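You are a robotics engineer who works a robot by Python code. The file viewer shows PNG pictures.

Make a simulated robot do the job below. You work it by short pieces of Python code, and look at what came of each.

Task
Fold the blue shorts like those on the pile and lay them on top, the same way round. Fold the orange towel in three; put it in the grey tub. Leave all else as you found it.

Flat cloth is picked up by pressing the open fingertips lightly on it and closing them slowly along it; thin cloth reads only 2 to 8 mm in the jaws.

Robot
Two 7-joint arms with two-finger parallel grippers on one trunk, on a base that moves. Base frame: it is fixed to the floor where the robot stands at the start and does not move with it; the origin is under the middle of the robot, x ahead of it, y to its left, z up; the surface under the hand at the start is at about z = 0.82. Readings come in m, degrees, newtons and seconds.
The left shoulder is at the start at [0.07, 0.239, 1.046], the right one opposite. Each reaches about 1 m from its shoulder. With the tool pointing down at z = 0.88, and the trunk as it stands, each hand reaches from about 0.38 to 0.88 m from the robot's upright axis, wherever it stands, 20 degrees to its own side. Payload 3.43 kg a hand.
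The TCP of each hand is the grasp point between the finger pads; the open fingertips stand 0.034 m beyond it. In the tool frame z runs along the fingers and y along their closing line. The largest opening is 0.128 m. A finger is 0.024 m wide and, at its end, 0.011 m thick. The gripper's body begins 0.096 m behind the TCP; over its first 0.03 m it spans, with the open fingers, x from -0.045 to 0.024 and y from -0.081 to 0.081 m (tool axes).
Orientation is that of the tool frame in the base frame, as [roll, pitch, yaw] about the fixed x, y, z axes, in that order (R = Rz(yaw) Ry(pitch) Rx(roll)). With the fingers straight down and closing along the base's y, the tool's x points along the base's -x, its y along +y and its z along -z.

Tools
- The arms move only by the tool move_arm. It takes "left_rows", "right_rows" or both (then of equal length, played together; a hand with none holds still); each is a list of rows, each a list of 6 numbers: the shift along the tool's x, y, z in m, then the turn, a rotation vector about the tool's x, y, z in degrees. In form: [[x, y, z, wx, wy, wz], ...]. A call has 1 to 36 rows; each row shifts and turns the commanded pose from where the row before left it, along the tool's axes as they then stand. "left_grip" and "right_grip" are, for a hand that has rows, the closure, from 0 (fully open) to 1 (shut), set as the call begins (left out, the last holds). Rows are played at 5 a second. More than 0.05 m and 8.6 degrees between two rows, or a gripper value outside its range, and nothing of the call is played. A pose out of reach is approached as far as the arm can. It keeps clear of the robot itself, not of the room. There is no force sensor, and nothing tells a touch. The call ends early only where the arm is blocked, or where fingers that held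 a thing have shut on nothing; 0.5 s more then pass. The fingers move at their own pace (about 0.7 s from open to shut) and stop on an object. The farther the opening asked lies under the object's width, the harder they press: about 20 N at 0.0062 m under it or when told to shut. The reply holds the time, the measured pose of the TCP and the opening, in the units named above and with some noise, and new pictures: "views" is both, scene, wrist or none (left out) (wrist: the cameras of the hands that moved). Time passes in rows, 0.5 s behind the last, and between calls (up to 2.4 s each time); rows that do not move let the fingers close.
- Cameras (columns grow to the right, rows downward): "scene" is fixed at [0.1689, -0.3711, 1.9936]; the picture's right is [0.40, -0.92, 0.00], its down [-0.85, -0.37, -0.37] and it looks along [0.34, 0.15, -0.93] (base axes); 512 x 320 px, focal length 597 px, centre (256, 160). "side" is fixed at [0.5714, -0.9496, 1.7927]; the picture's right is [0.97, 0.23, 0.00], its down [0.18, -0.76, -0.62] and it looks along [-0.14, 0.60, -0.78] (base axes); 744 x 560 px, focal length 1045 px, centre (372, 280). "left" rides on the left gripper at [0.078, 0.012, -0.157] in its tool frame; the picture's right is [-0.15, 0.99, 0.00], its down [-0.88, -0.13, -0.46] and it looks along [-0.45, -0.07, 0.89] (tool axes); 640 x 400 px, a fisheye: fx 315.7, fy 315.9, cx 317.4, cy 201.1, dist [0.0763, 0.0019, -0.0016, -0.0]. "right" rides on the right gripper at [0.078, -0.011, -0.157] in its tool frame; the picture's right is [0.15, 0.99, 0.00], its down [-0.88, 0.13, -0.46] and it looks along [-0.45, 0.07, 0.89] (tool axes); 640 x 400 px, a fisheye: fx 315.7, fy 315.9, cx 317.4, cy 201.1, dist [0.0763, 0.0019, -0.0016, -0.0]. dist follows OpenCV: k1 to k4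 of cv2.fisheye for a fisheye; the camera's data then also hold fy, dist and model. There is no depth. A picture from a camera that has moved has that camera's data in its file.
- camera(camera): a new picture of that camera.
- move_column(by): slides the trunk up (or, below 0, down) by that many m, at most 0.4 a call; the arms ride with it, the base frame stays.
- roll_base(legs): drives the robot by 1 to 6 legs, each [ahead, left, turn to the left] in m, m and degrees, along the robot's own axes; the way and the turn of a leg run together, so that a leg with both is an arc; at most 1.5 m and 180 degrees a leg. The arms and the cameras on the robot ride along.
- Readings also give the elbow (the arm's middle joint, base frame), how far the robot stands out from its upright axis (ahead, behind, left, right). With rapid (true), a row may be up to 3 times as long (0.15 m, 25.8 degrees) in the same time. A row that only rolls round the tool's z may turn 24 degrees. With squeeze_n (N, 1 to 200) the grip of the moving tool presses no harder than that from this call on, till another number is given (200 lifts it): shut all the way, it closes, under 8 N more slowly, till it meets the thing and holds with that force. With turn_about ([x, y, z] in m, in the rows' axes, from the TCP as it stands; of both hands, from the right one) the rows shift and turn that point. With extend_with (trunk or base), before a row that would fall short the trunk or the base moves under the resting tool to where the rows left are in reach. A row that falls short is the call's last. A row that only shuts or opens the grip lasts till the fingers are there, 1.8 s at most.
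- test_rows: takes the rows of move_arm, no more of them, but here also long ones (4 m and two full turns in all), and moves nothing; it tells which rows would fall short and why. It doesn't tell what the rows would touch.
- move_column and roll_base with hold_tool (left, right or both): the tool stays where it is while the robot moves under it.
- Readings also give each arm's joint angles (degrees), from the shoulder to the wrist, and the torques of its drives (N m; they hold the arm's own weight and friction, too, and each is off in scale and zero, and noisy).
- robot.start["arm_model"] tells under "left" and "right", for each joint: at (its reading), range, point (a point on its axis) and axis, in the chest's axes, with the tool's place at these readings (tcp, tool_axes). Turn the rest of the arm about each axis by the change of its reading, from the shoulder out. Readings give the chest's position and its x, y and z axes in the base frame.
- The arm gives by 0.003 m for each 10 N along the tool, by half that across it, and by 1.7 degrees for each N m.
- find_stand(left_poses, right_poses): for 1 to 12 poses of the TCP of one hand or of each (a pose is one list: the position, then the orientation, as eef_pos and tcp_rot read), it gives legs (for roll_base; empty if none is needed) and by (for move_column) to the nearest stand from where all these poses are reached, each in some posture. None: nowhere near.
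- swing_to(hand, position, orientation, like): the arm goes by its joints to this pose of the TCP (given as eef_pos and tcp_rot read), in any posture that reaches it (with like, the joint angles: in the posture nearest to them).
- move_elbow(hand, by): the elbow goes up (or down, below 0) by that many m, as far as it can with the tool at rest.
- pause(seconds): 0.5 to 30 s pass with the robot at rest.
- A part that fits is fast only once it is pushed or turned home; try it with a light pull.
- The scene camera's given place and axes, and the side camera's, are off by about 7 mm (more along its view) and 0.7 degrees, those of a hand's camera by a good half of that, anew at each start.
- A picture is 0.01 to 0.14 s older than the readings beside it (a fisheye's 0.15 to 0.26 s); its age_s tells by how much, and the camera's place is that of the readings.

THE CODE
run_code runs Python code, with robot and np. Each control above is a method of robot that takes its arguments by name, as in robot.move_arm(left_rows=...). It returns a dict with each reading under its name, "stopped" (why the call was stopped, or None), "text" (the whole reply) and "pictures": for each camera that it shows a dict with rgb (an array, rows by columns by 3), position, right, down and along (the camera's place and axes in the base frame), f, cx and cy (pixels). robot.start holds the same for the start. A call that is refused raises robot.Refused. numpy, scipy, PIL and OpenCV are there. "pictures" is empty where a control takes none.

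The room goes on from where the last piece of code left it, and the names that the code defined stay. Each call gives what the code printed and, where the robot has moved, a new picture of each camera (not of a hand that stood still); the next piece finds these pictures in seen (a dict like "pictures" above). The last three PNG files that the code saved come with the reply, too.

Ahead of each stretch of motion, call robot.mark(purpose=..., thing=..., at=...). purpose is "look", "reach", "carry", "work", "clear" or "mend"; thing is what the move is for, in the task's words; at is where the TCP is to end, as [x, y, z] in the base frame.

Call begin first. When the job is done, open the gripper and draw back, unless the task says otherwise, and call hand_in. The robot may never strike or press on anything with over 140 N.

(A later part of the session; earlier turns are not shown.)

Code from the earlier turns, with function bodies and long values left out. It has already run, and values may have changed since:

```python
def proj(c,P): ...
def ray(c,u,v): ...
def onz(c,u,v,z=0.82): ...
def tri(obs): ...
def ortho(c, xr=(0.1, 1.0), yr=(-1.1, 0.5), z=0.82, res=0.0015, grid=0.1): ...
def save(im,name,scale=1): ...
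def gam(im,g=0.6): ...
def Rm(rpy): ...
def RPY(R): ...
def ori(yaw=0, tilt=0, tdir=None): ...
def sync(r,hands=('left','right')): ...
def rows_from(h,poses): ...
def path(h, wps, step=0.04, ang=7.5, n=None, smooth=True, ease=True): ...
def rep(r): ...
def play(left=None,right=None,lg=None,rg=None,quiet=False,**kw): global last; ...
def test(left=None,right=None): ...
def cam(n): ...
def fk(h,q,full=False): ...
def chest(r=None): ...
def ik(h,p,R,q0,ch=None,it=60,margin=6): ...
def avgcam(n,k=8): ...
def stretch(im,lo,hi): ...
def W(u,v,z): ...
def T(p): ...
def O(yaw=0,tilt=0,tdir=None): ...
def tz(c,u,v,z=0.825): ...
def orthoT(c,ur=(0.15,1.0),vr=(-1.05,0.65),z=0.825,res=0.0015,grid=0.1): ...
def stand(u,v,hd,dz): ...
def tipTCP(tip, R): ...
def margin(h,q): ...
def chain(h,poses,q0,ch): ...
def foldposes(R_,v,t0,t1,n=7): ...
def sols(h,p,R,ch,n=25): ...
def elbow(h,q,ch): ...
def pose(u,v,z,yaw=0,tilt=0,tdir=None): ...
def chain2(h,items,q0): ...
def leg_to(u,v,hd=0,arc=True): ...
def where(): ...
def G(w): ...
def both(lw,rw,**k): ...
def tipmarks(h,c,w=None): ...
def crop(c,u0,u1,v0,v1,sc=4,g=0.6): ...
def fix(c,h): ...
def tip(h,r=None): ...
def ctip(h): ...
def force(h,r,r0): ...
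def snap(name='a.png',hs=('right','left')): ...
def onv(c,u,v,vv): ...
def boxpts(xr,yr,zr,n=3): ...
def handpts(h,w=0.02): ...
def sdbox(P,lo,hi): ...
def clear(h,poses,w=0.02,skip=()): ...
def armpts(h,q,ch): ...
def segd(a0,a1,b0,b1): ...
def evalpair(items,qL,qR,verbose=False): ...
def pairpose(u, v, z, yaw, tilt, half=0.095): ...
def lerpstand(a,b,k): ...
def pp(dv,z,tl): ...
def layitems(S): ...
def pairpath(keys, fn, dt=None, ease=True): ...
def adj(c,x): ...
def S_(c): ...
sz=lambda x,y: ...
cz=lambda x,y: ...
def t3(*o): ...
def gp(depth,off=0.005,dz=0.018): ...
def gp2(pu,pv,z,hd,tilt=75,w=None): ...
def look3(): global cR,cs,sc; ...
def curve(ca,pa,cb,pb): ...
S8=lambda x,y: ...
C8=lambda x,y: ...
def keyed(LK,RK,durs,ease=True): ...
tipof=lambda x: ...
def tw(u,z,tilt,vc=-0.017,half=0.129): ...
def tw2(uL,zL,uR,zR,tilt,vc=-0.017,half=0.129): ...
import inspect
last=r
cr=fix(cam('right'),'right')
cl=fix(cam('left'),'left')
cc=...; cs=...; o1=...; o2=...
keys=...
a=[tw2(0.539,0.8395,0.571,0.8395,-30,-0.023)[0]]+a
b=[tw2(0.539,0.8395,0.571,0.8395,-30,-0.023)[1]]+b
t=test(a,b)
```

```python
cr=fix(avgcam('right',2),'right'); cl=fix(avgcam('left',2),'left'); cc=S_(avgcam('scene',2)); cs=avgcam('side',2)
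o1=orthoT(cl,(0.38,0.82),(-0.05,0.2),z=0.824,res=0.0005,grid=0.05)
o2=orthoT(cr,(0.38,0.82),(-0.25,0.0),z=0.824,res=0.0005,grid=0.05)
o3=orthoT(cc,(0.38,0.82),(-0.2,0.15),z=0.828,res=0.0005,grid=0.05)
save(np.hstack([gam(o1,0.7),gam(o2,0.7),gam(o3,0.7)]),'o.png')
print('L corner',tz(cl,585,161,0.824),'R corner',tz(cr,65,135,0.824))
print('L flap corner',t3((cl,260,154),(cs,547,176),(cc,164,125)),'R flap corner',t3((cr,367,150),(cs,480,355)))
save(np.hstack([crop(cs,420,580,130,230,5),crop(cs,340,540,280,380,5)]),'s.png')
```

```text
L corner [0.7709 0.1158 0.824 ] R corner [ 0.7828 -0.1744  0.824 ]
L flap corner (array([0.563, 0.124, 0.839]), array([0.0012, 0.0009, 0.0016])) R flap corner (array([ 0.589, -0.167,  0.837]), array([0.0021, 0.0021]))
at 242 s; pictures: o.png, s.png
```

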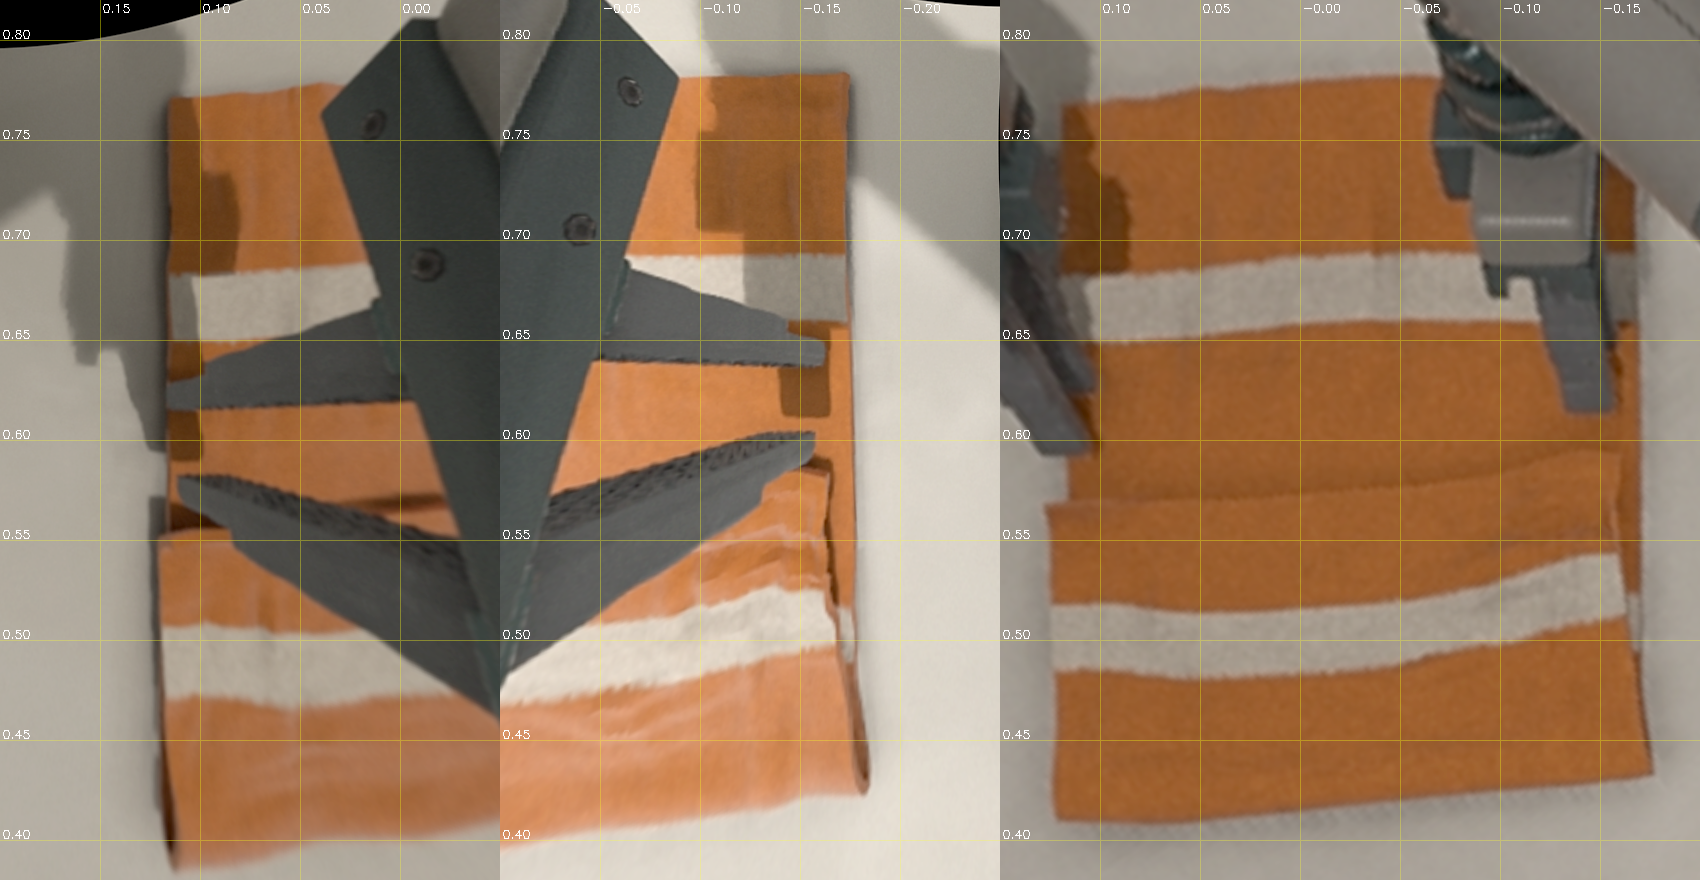

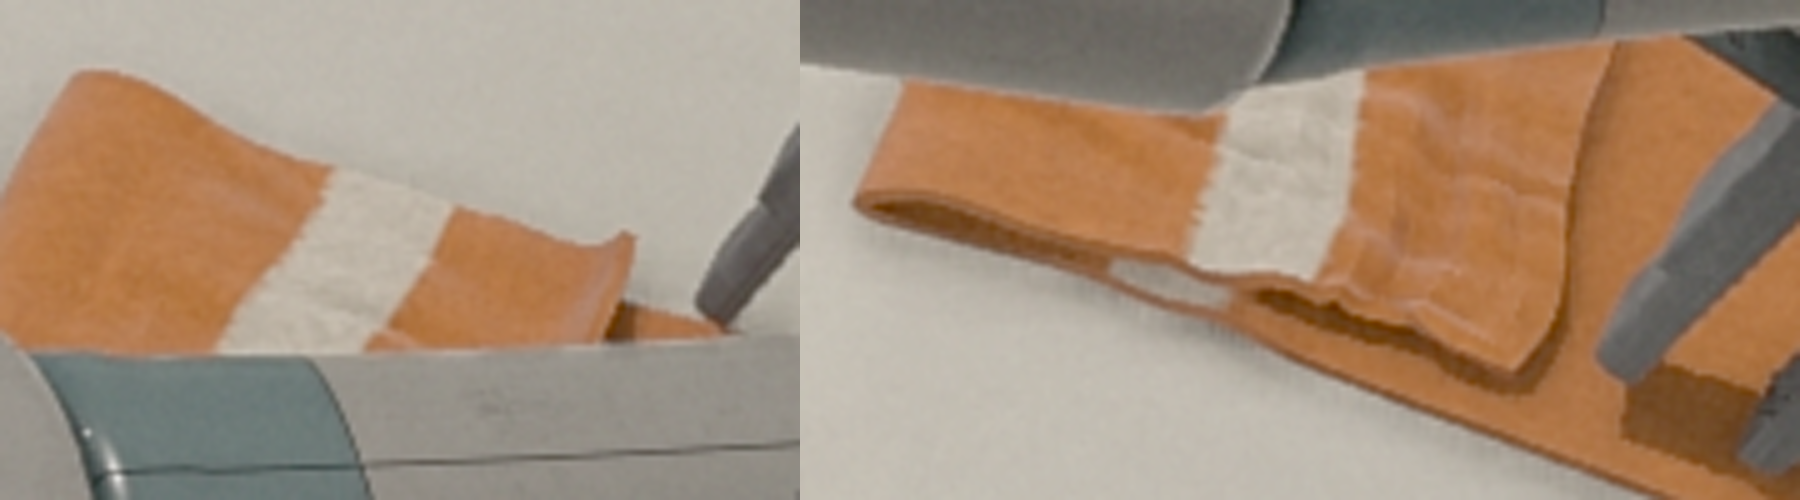

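```python
VC,HF=-0.028,0.127
uL,uR=0.772-0.014,0.783-0.014
robot.mark(purpose="reach",thing="orange towel: far corners",at=list(map(float,tw2(uL,0.821,uR,0.821,0,VC,HF)[0][0])))
keys=[(0.605,0.840,0.628,0.840,-20,-0.023,0.129),(0.68,0.856,0.695,0.856,-10,-0.026,0.128),(uL-0.008,0.848,uR-0.008,0.848,-1,VC,HF),(uL,0.832,uR,0.832,0,VC,HF)]
a,b=pairpath(keys,tw2,0.024)
t=test(a,b); print(len(a),t)
if t.startswith('every'):
    r0=play(a,b,lg=G(0.042),rg=G(0.042),quiet=True); where()
    snap('a.png')
    cr=fix(cam('right'),'right'); cl=fix(cam('left'),'left')
    o1=orthoT(cl,(0.70,0.82),(0.02,0.16),z=0.823,res=0.0002,grid=0.01)
    o2=orthoT(cr,(0.70,0.82),(-0.21,-0.07),z=0.823,res=0.0002,grid=0.01)
    save(np.hstack([gam(o1,0.7),gam(o2,0.7)]),'o.png')
```

```text
7 every row is in reach
base T [-0.026 -0.018  0.   ] -0.5
left tip [0.759  0.0985 0.8308] cmdtip [0.758 0.099 0.832] w 0.0418 elb [0.47 0.27 1.17]
right tip [ 0.77   -0.1552  0.831 ] cmdtip [ 0.769 -0.155  0.832] w 0.042 elb [ 0.47 -0.3   1.18]
at 244 s; pictures: scene, right, left, side, a.png, o.png
```

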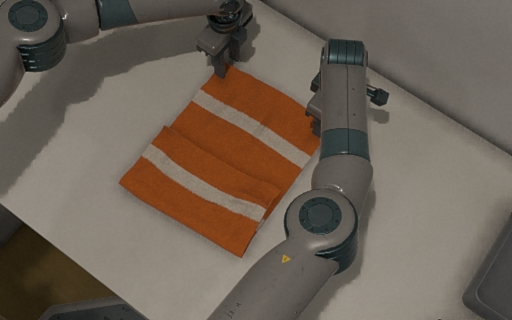

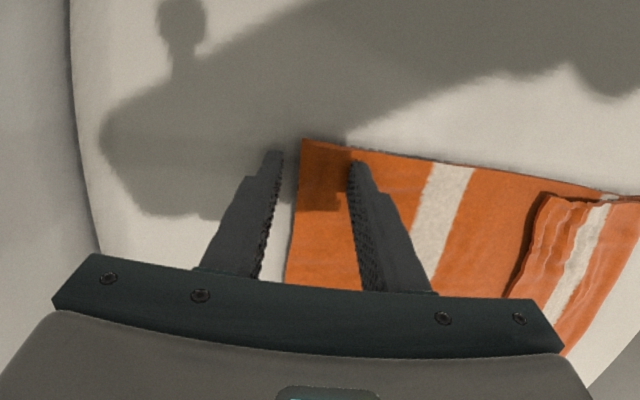

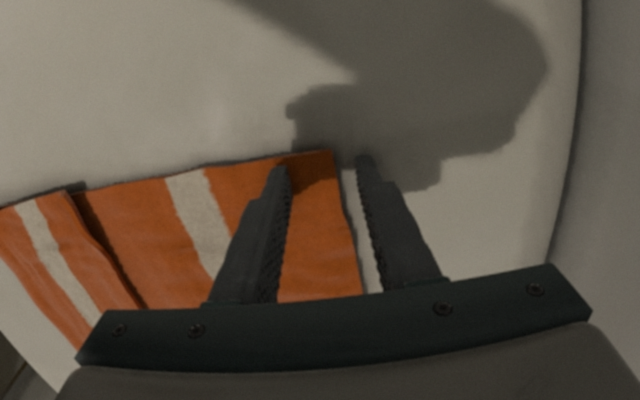

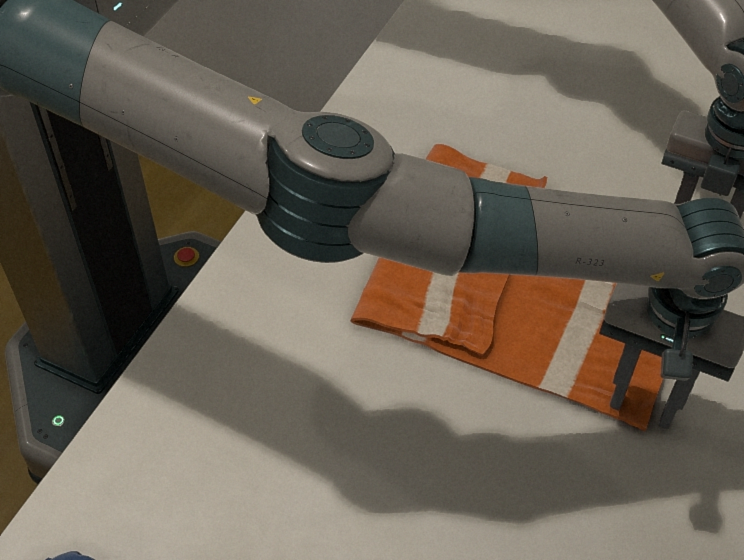

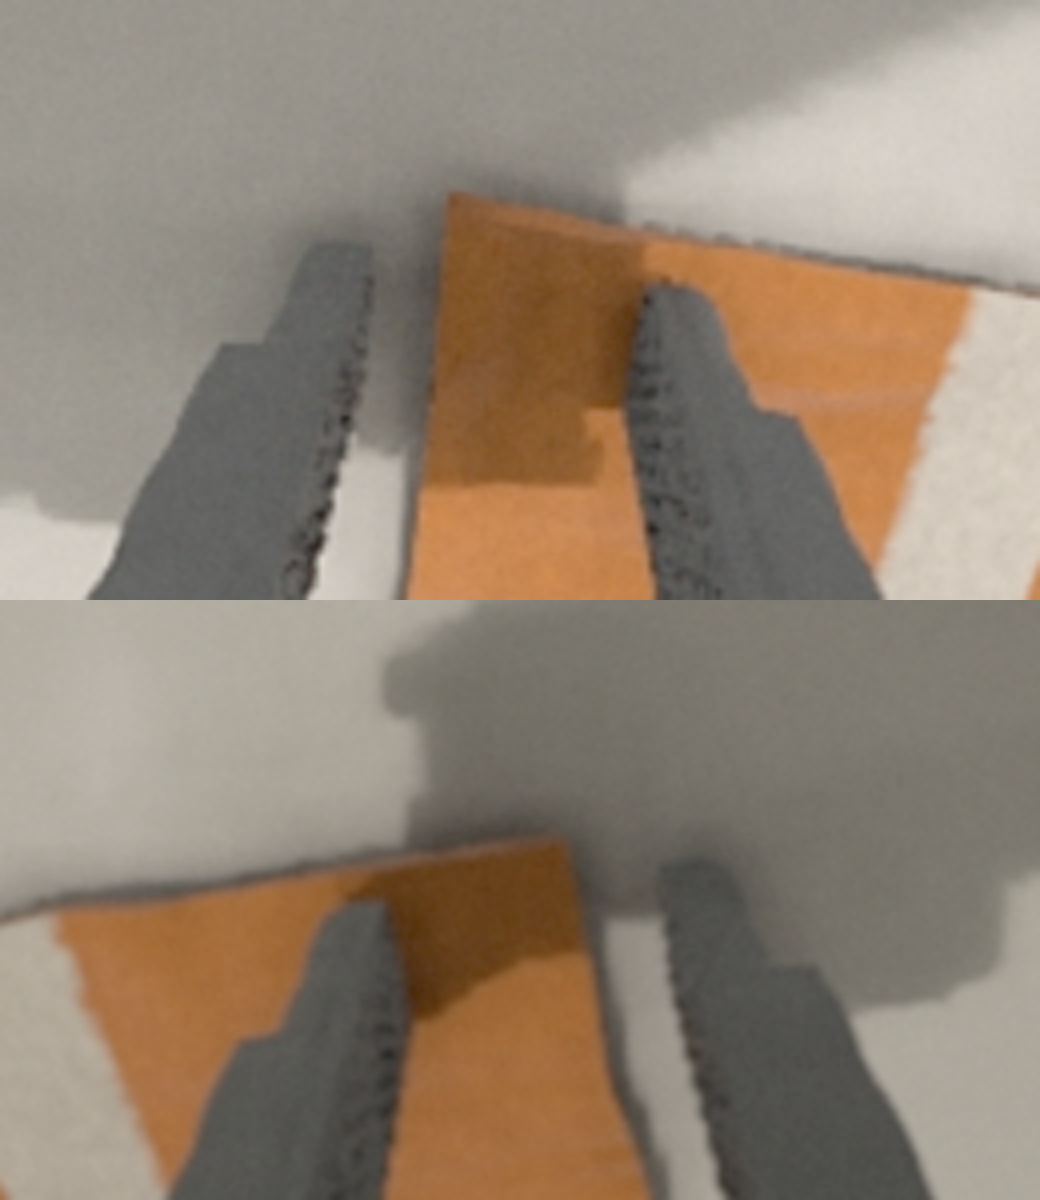

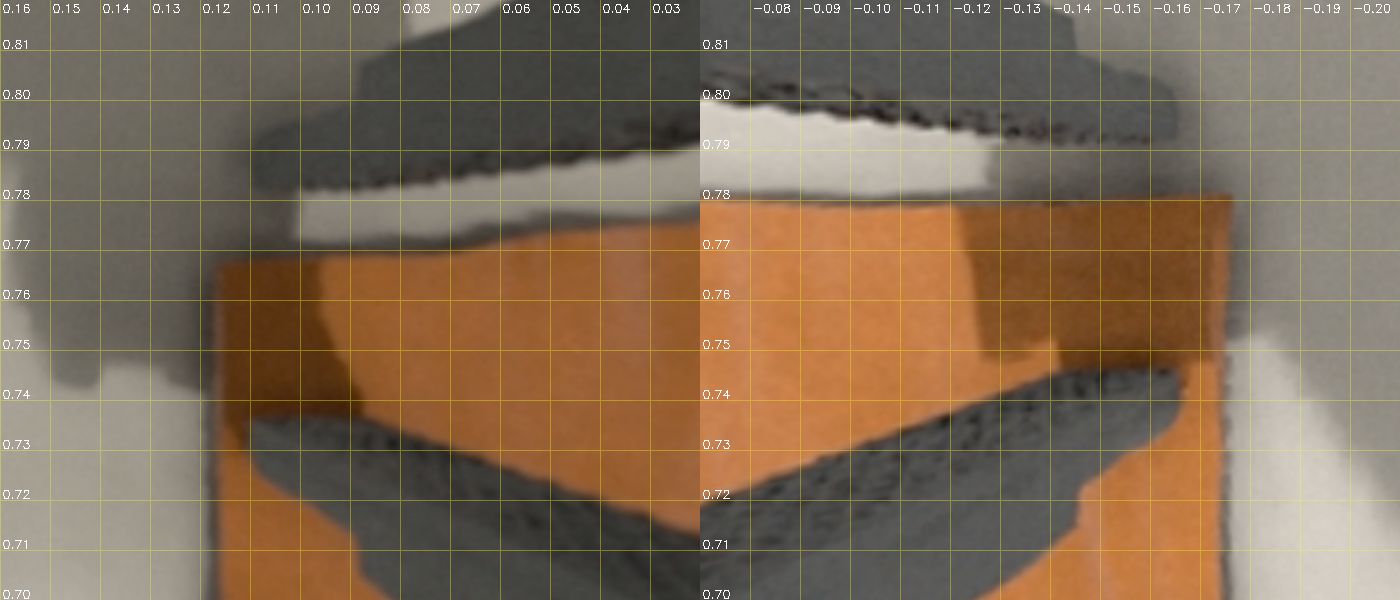

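```python
uL,uR=0.754,0.765
r0=last
P=[tw2(uL,0.826,uR,0.826,0,VC,HF),tw2(uL,0.8215,uR,0.8215,0,VC,HF)]
r=play([p[0] for p in P],[p[1] for p in P],quiet=True); where()
print(force('left',r,r0),force('right',r,r0))
```

```text
base T [-0.026 -0.018  0.   ] -0.5
left tip [0.7554 0.0989 0.823 ] cmdtip [0.754  0.099  0.8215] w 0.0416 elb [0.47 0.27 1.16]
right tip [ 0.7665 -0.155   0.8237] cmdtip [ 0.765  -0.155   0.8215] w 0.042 elb [ 0.47 -0.3   1.18]
[0.7 0.8 2.6] [ 0.2 -0.   5.9]
at 245 s; pictures: scene, right, left, side
```

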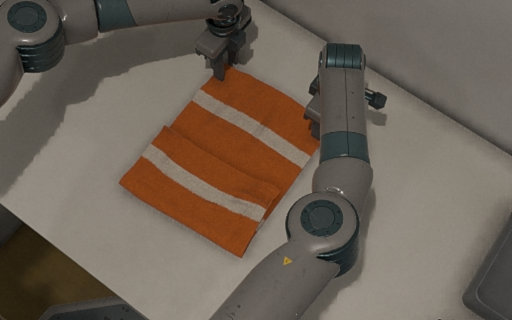

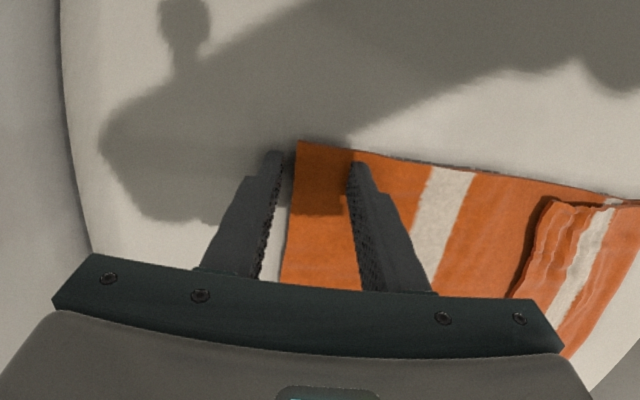

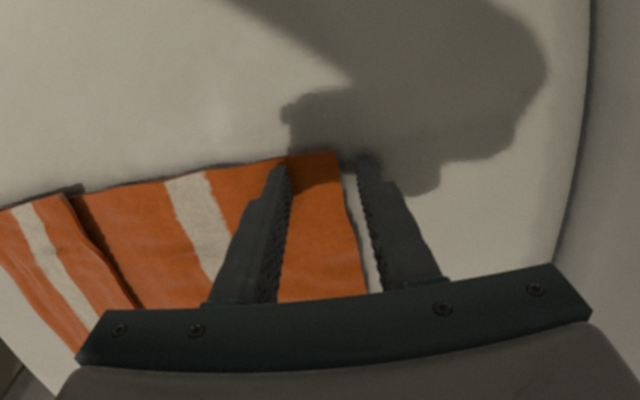

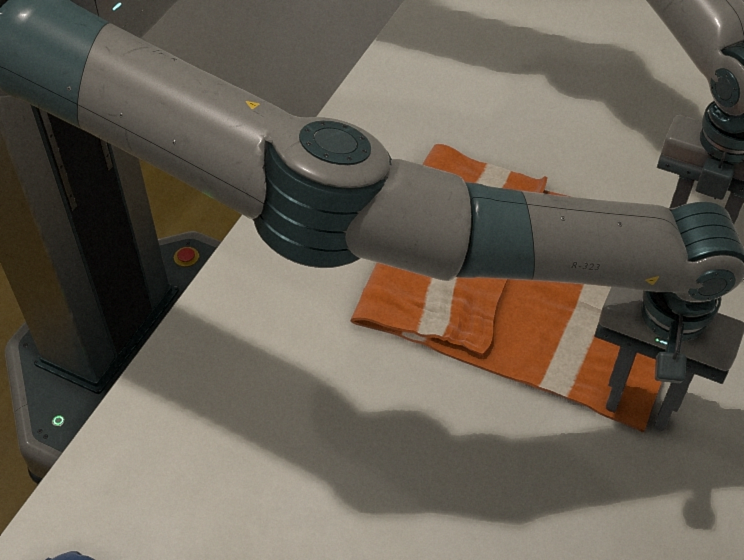

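```python
robot.mark(purpose="reach",thing="orange towel: pinch the far corners",at=list(map(float,tw2(uL-0.017,0.821,uR-0.017,0.821,0,VC,HF)[0][0])))
w0=0.042
for w in(0.030,0.018):
    s=0.9*(w0-w)/2
    P=tw2(uL-s,0.820,uR-s,0.821,0,VC,HF)
    r=play([P[0]],[P[1]],lg=G(w),rg=G(w),quiet=True)
    print(w,r['left_grip_width'],r['right_grip_width'],force('left',r,r0),force('right',r,r0))
snap('a.png')
```

```text
0.03 0.0294 0.0296 [-1.1  1.5  7.7] [ 0.8 -0.2  6.9]
0.018 0.0164 0.0187 [1.8 0.4 5.3] [ 1.3 -0.3  6.4]
at 247 s; pictures: scene, right, left, side, a.png
```

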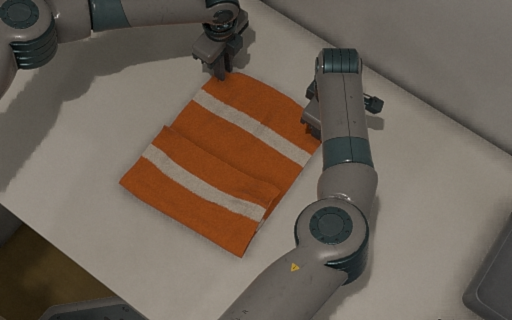

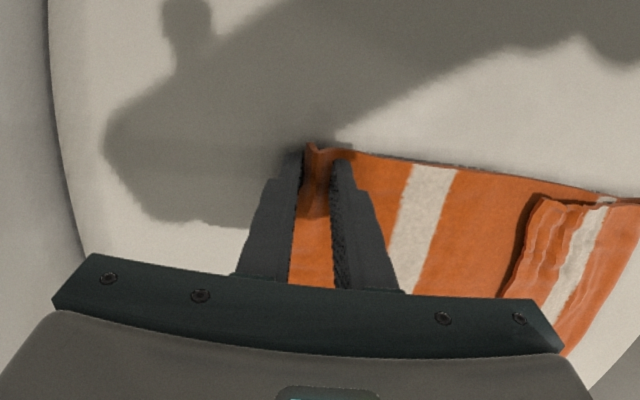

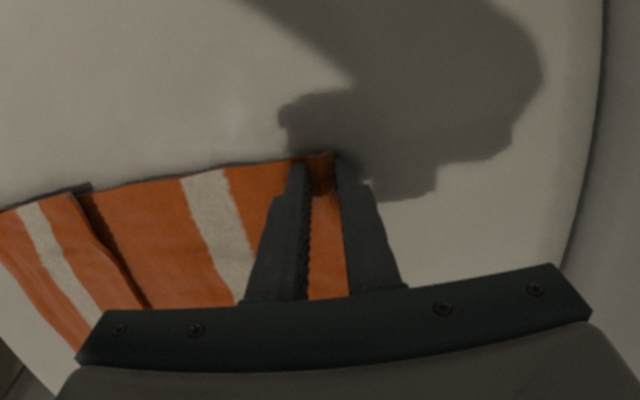

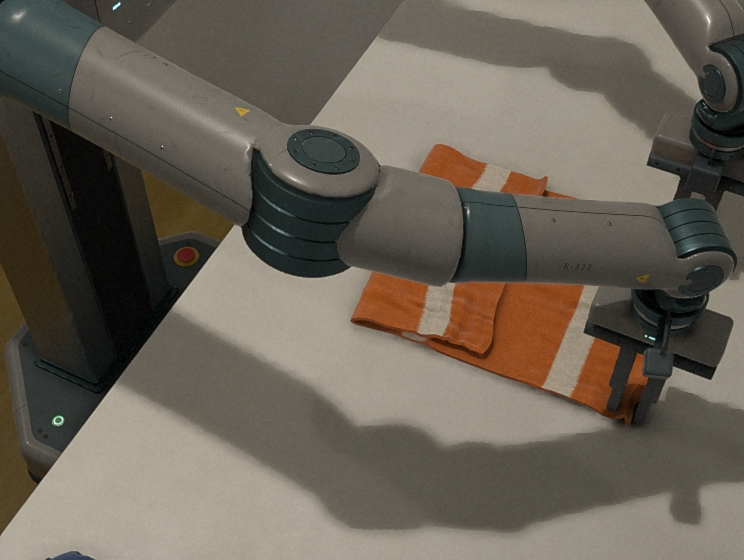

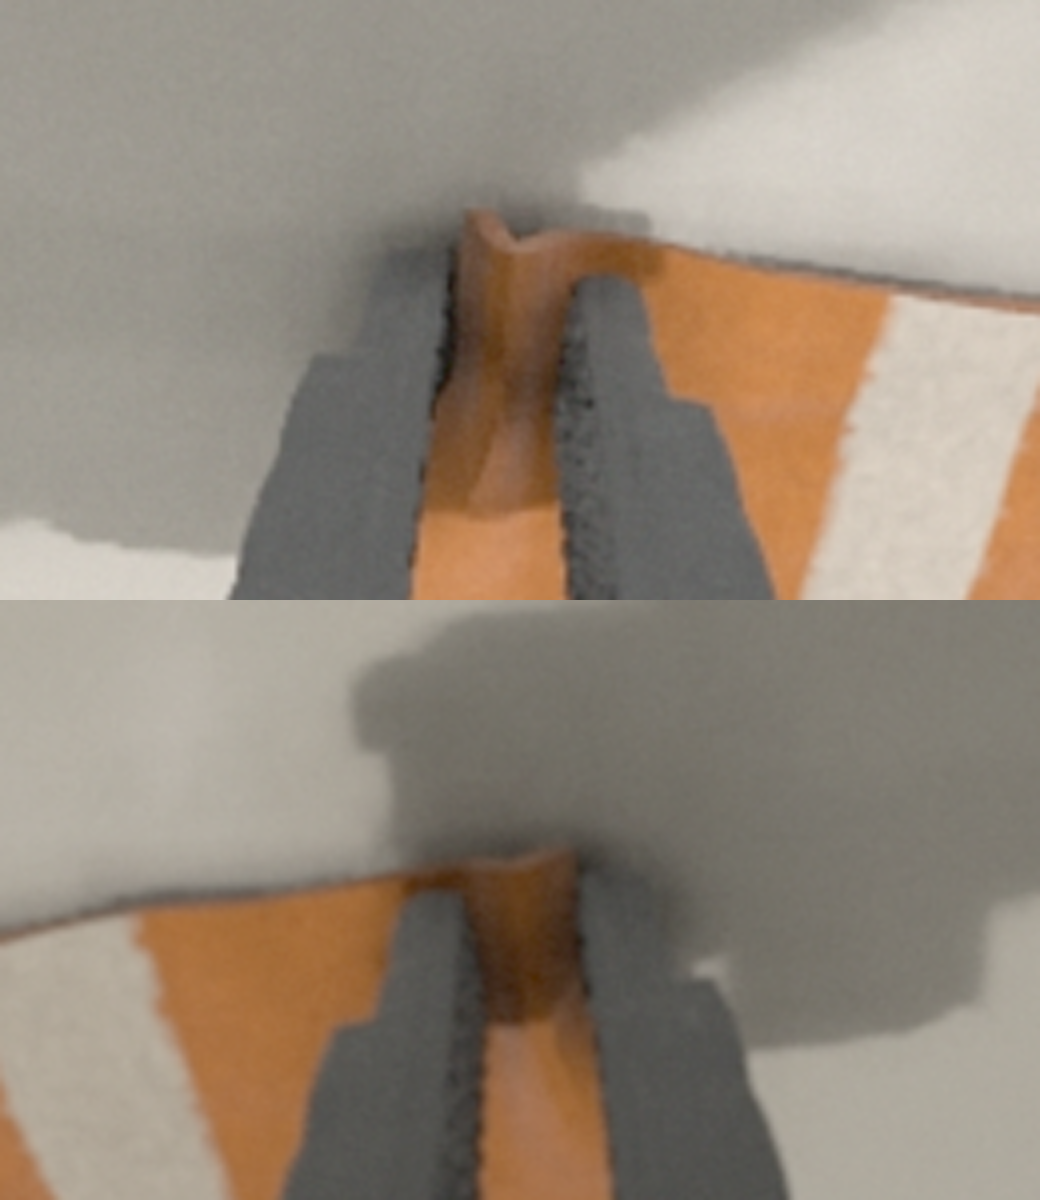

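```python
s=0.9*(w0-0.005)/2
P=tw2(uL-s,0.8205,uR-s,0.8213,0,VC,HF)
r=play([P[0]]*2,[P[1]]*2,lg=1.0,rg=1.0,quiet=True); print(r['left_grip_width'],r['right_grip_width'])
keys=[(uL-s,0.8205,uR-s,0.8213,0,VC,HF),(0.722,0.872,0.735,0.871,0,VC,HF),(0.665,0.936,0.680,0.932,3,VC,HF),(0.586,0.957,0.604,0.952,9,-0.027,HF),(0.515,0.927,0.536,0.922,16,-0.026,HF),(0.468,0.870,0.490,0.868,21,-0.026,HF)]
a,b=pairpath(keys,tw2,0.022)
t=test(a,b); print(len(a),t)
snap('a.png')
```

```text
0.0046 0.0053
18 every row is in reach
at 249 s; pictures: scene, right, left, side, a.png
```

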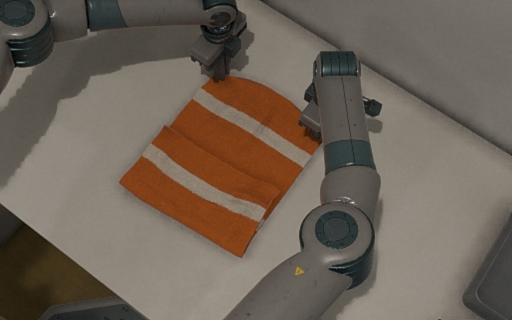

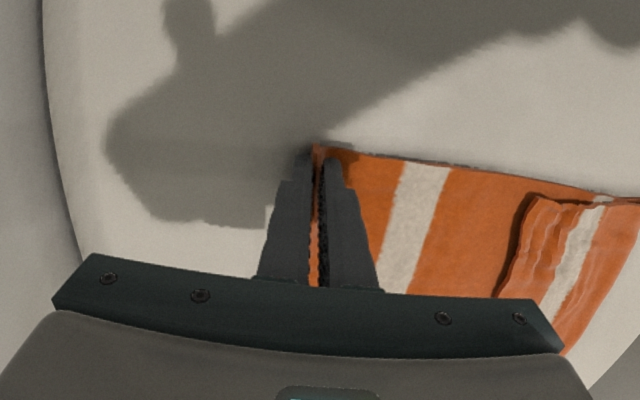

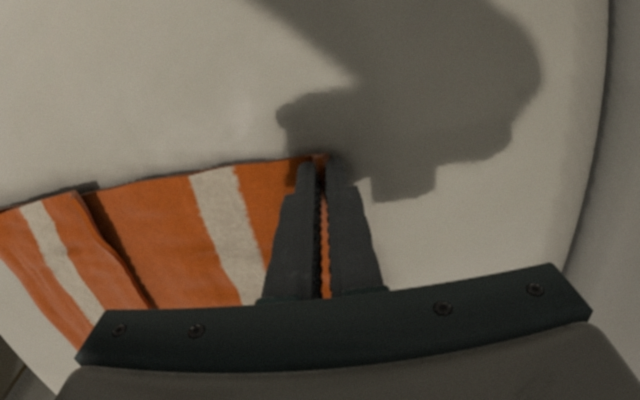

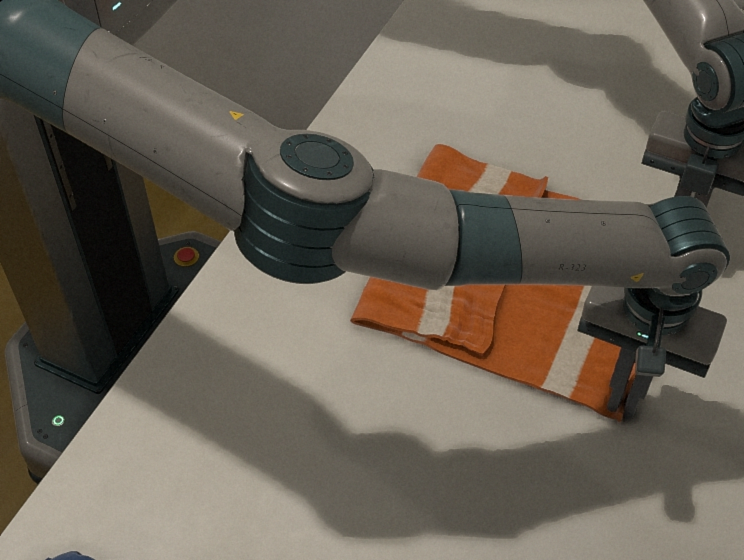

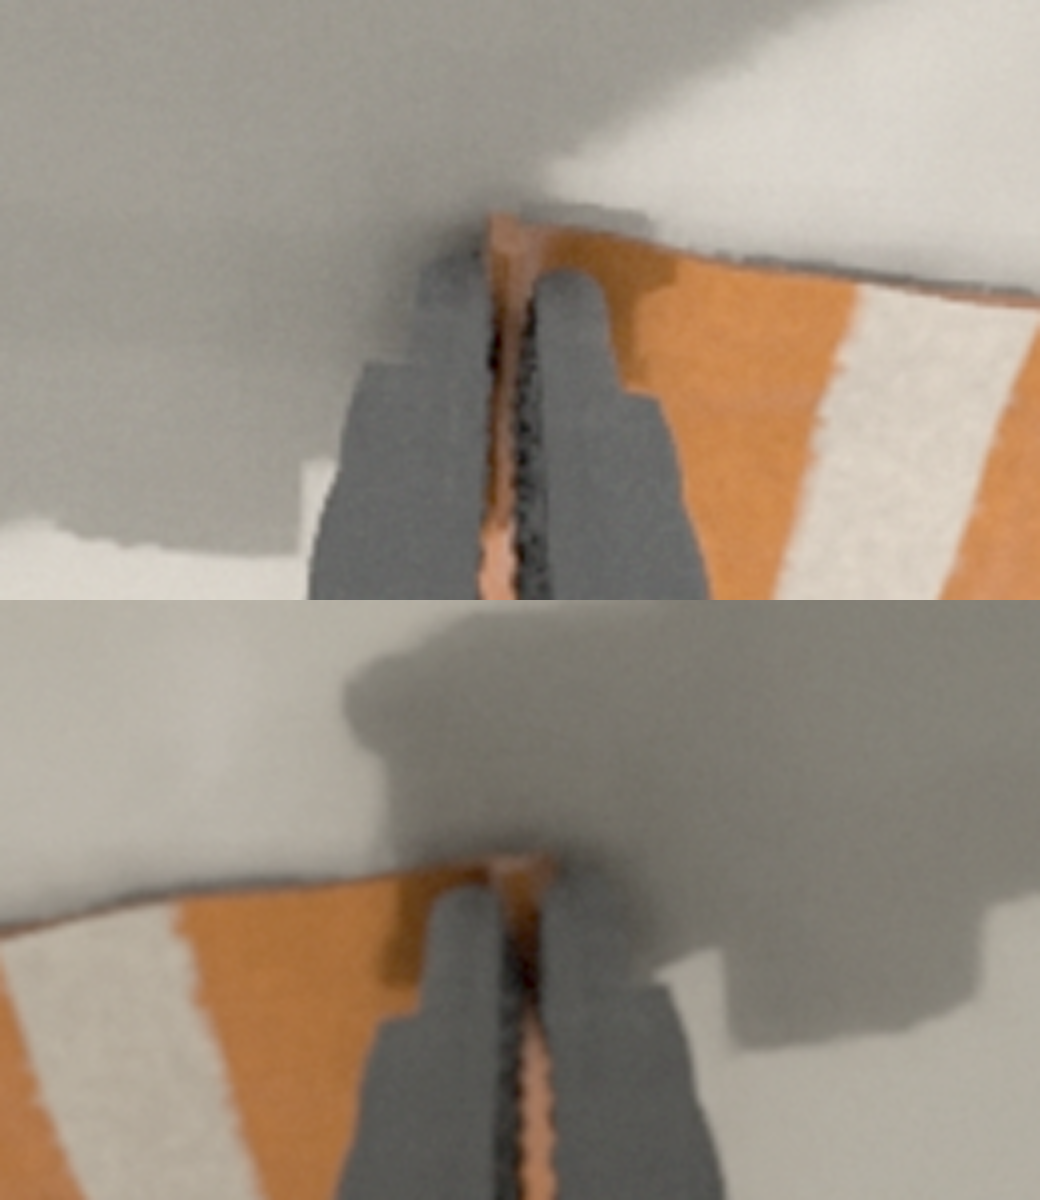

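```python
robot.mark(purpose="work",thing="orange towel: fold the last third over",at=list(map(float,tw2(0.447,0.845,0.47,0.845,24,-0.026,HF)[0][0])))
r=play(a,b,quiet=True); where()
cc=S_(avgcam('scene',2)); cs=avgcam('side',2)
o1=orthoT(cc,(0.35,0.7),(-0.25,0.2),z=0.83,res=0.0006,grid=0.05)
o2=orthoT(cs,(0.35,0.7),(-0.25,0.2),z=0.83,res=0.0006,grid=0.05)
save(np.hstack([gam(o1,0.7),gam(o2,0.7)]),'o.png')
snap('a.png')
```

```text
base T [-0.026 -0.018  0.   ] -0.5
left tip [0.4683 0.1008 0.8699] cmdtip [0.468 0.101 0.87 ] w 0.0046 elb [0.42 0.42 1.2 ]
right tip [ 0.4902 -0.1528  0.868 ] cmdtip [ 0.49  -0.153  0.868] w 0.0053 elb [ 0.42 -0.47  1.24]
at 256 s; pictures: scene, right, left, side, o.png, a.png
```

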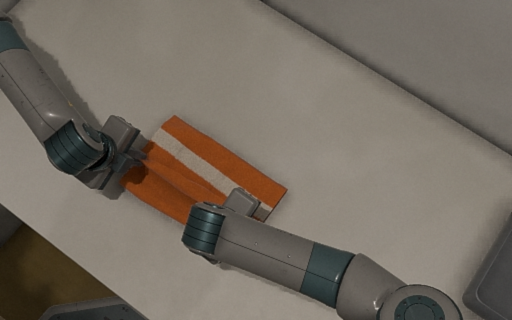

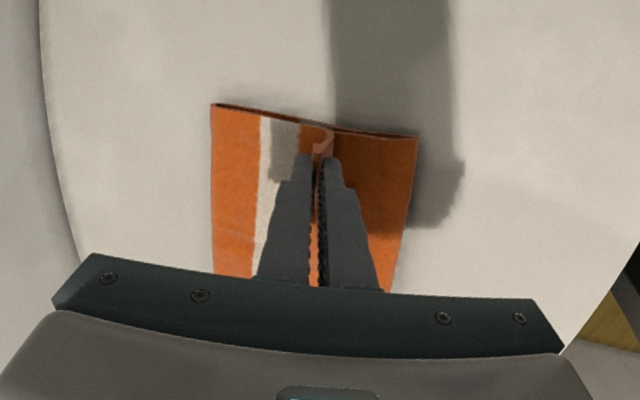

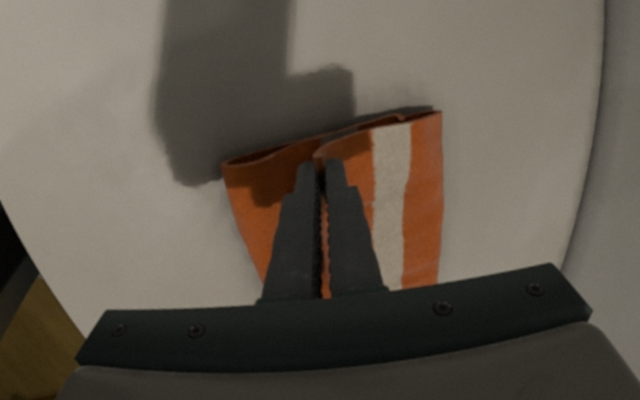

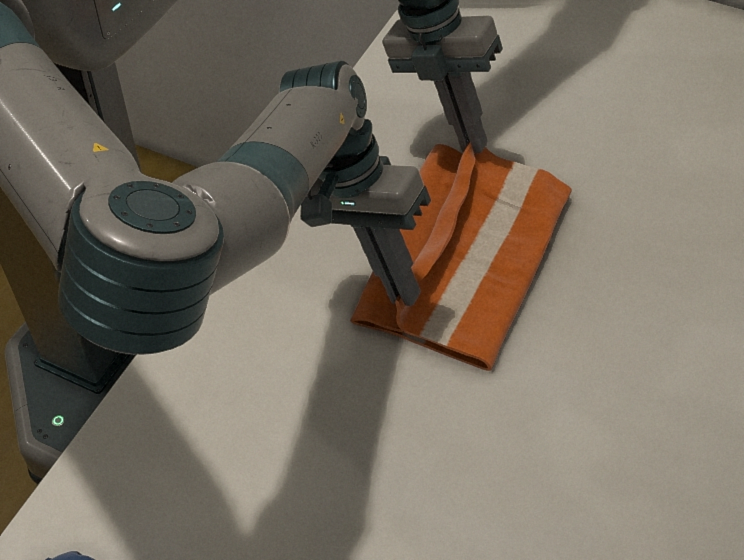

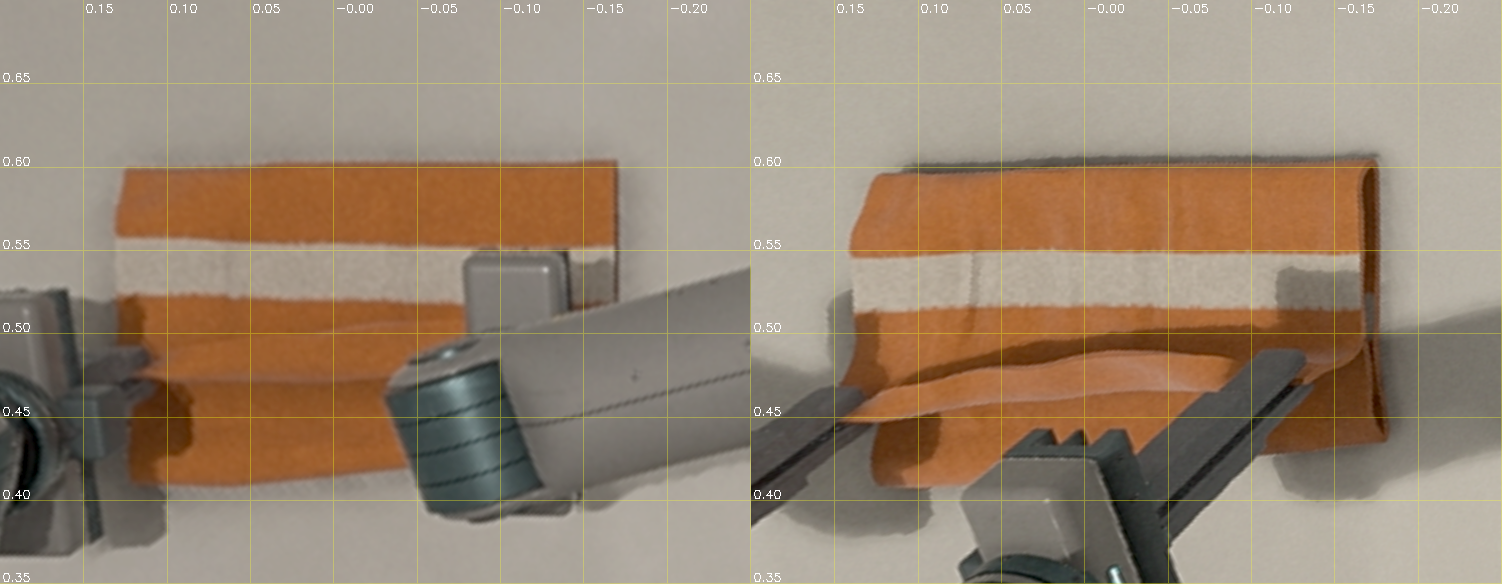

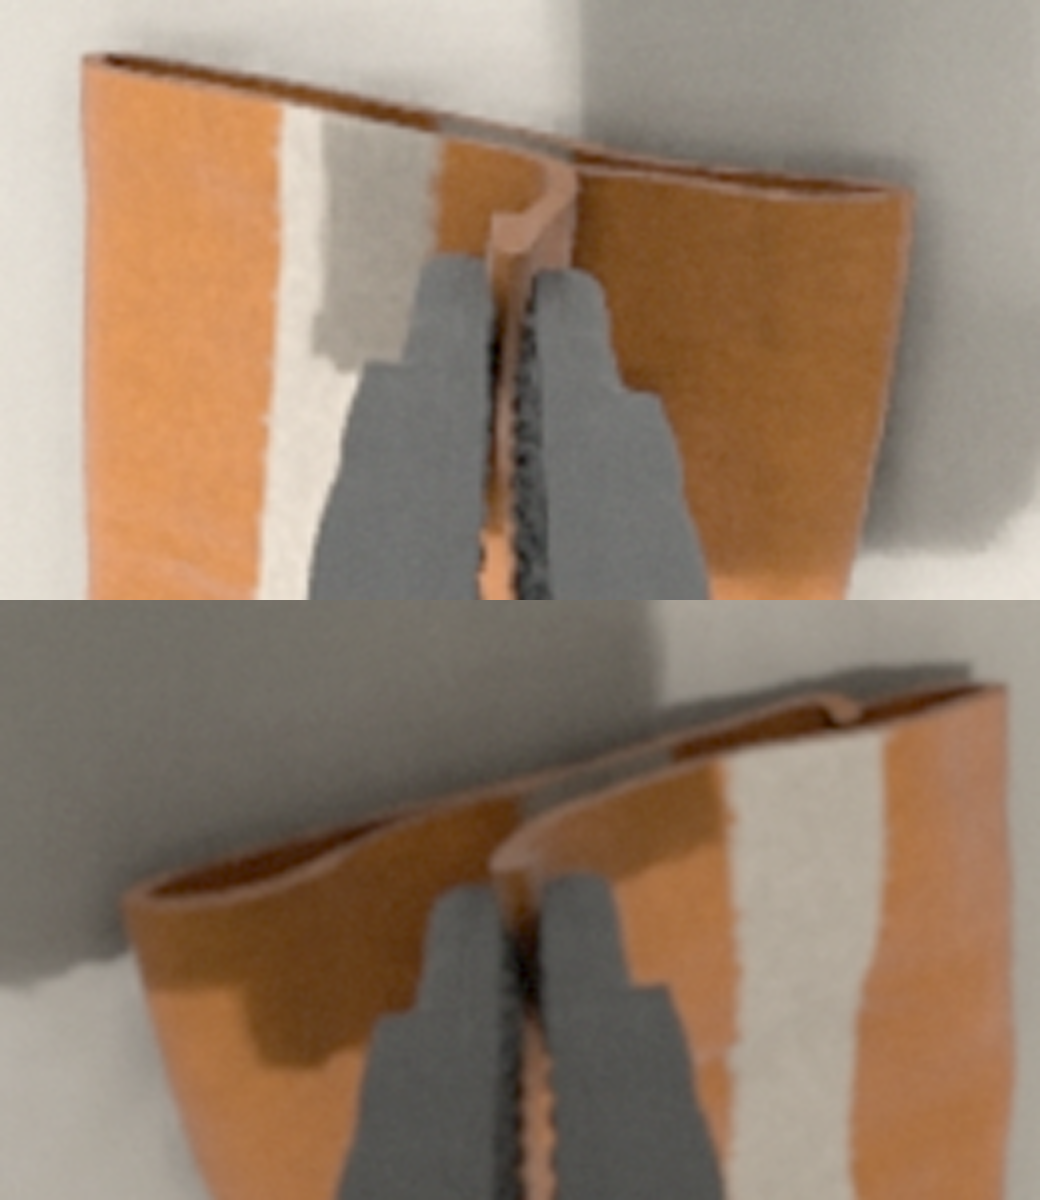

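```python
keys=[(0.468,0.870,0.490,0.868,21,-0.026,HF),(0.454,0.858,0.476,0.856,23,-0.027,HF),(0.446,0.848,0.468,0.847,24,-0.027,HF)]
a,b=pairpath(keys,tw2,0.011)
t=test(a,b); print(len(a),t)
if t.startswith('every'):
    r=play(a,b,quiet=True); where()
    cc=S_(avgcam('scene',2)); cs=avgcam('side',2)
    o1=orthoT(cc,(0.35,0.7),(-0.25,0.2),z=0.83,res=0.0006,grid=0.05)
    o2=orthoT(cs,(0.35,0.7),(-0.25,0.2),z=0.83,res=0.0006,grid=0.05)
    save(np.hstack([gam(o1,0.7),gam(o2,0.7)]),'o.png')
    snap('a.png')
```

```text
3 every row is in reach
base T [-0.026 -0.018  0.   ] -0.5
left tip [0.4469 0.1001 0.8475] cmdtip [0.446 0.1   0.848] w 0.0046 elb [0.42 0.42 1.17]
right tip [ 0.4681 -0.1537  0.8474] cmdtip [ 0.468 -0.154  0.847] w 0.0053 elb [ 0.42 -0.46  1.22]
at 261 s; pictures: scene, right, left, side, o.png, a.png
```

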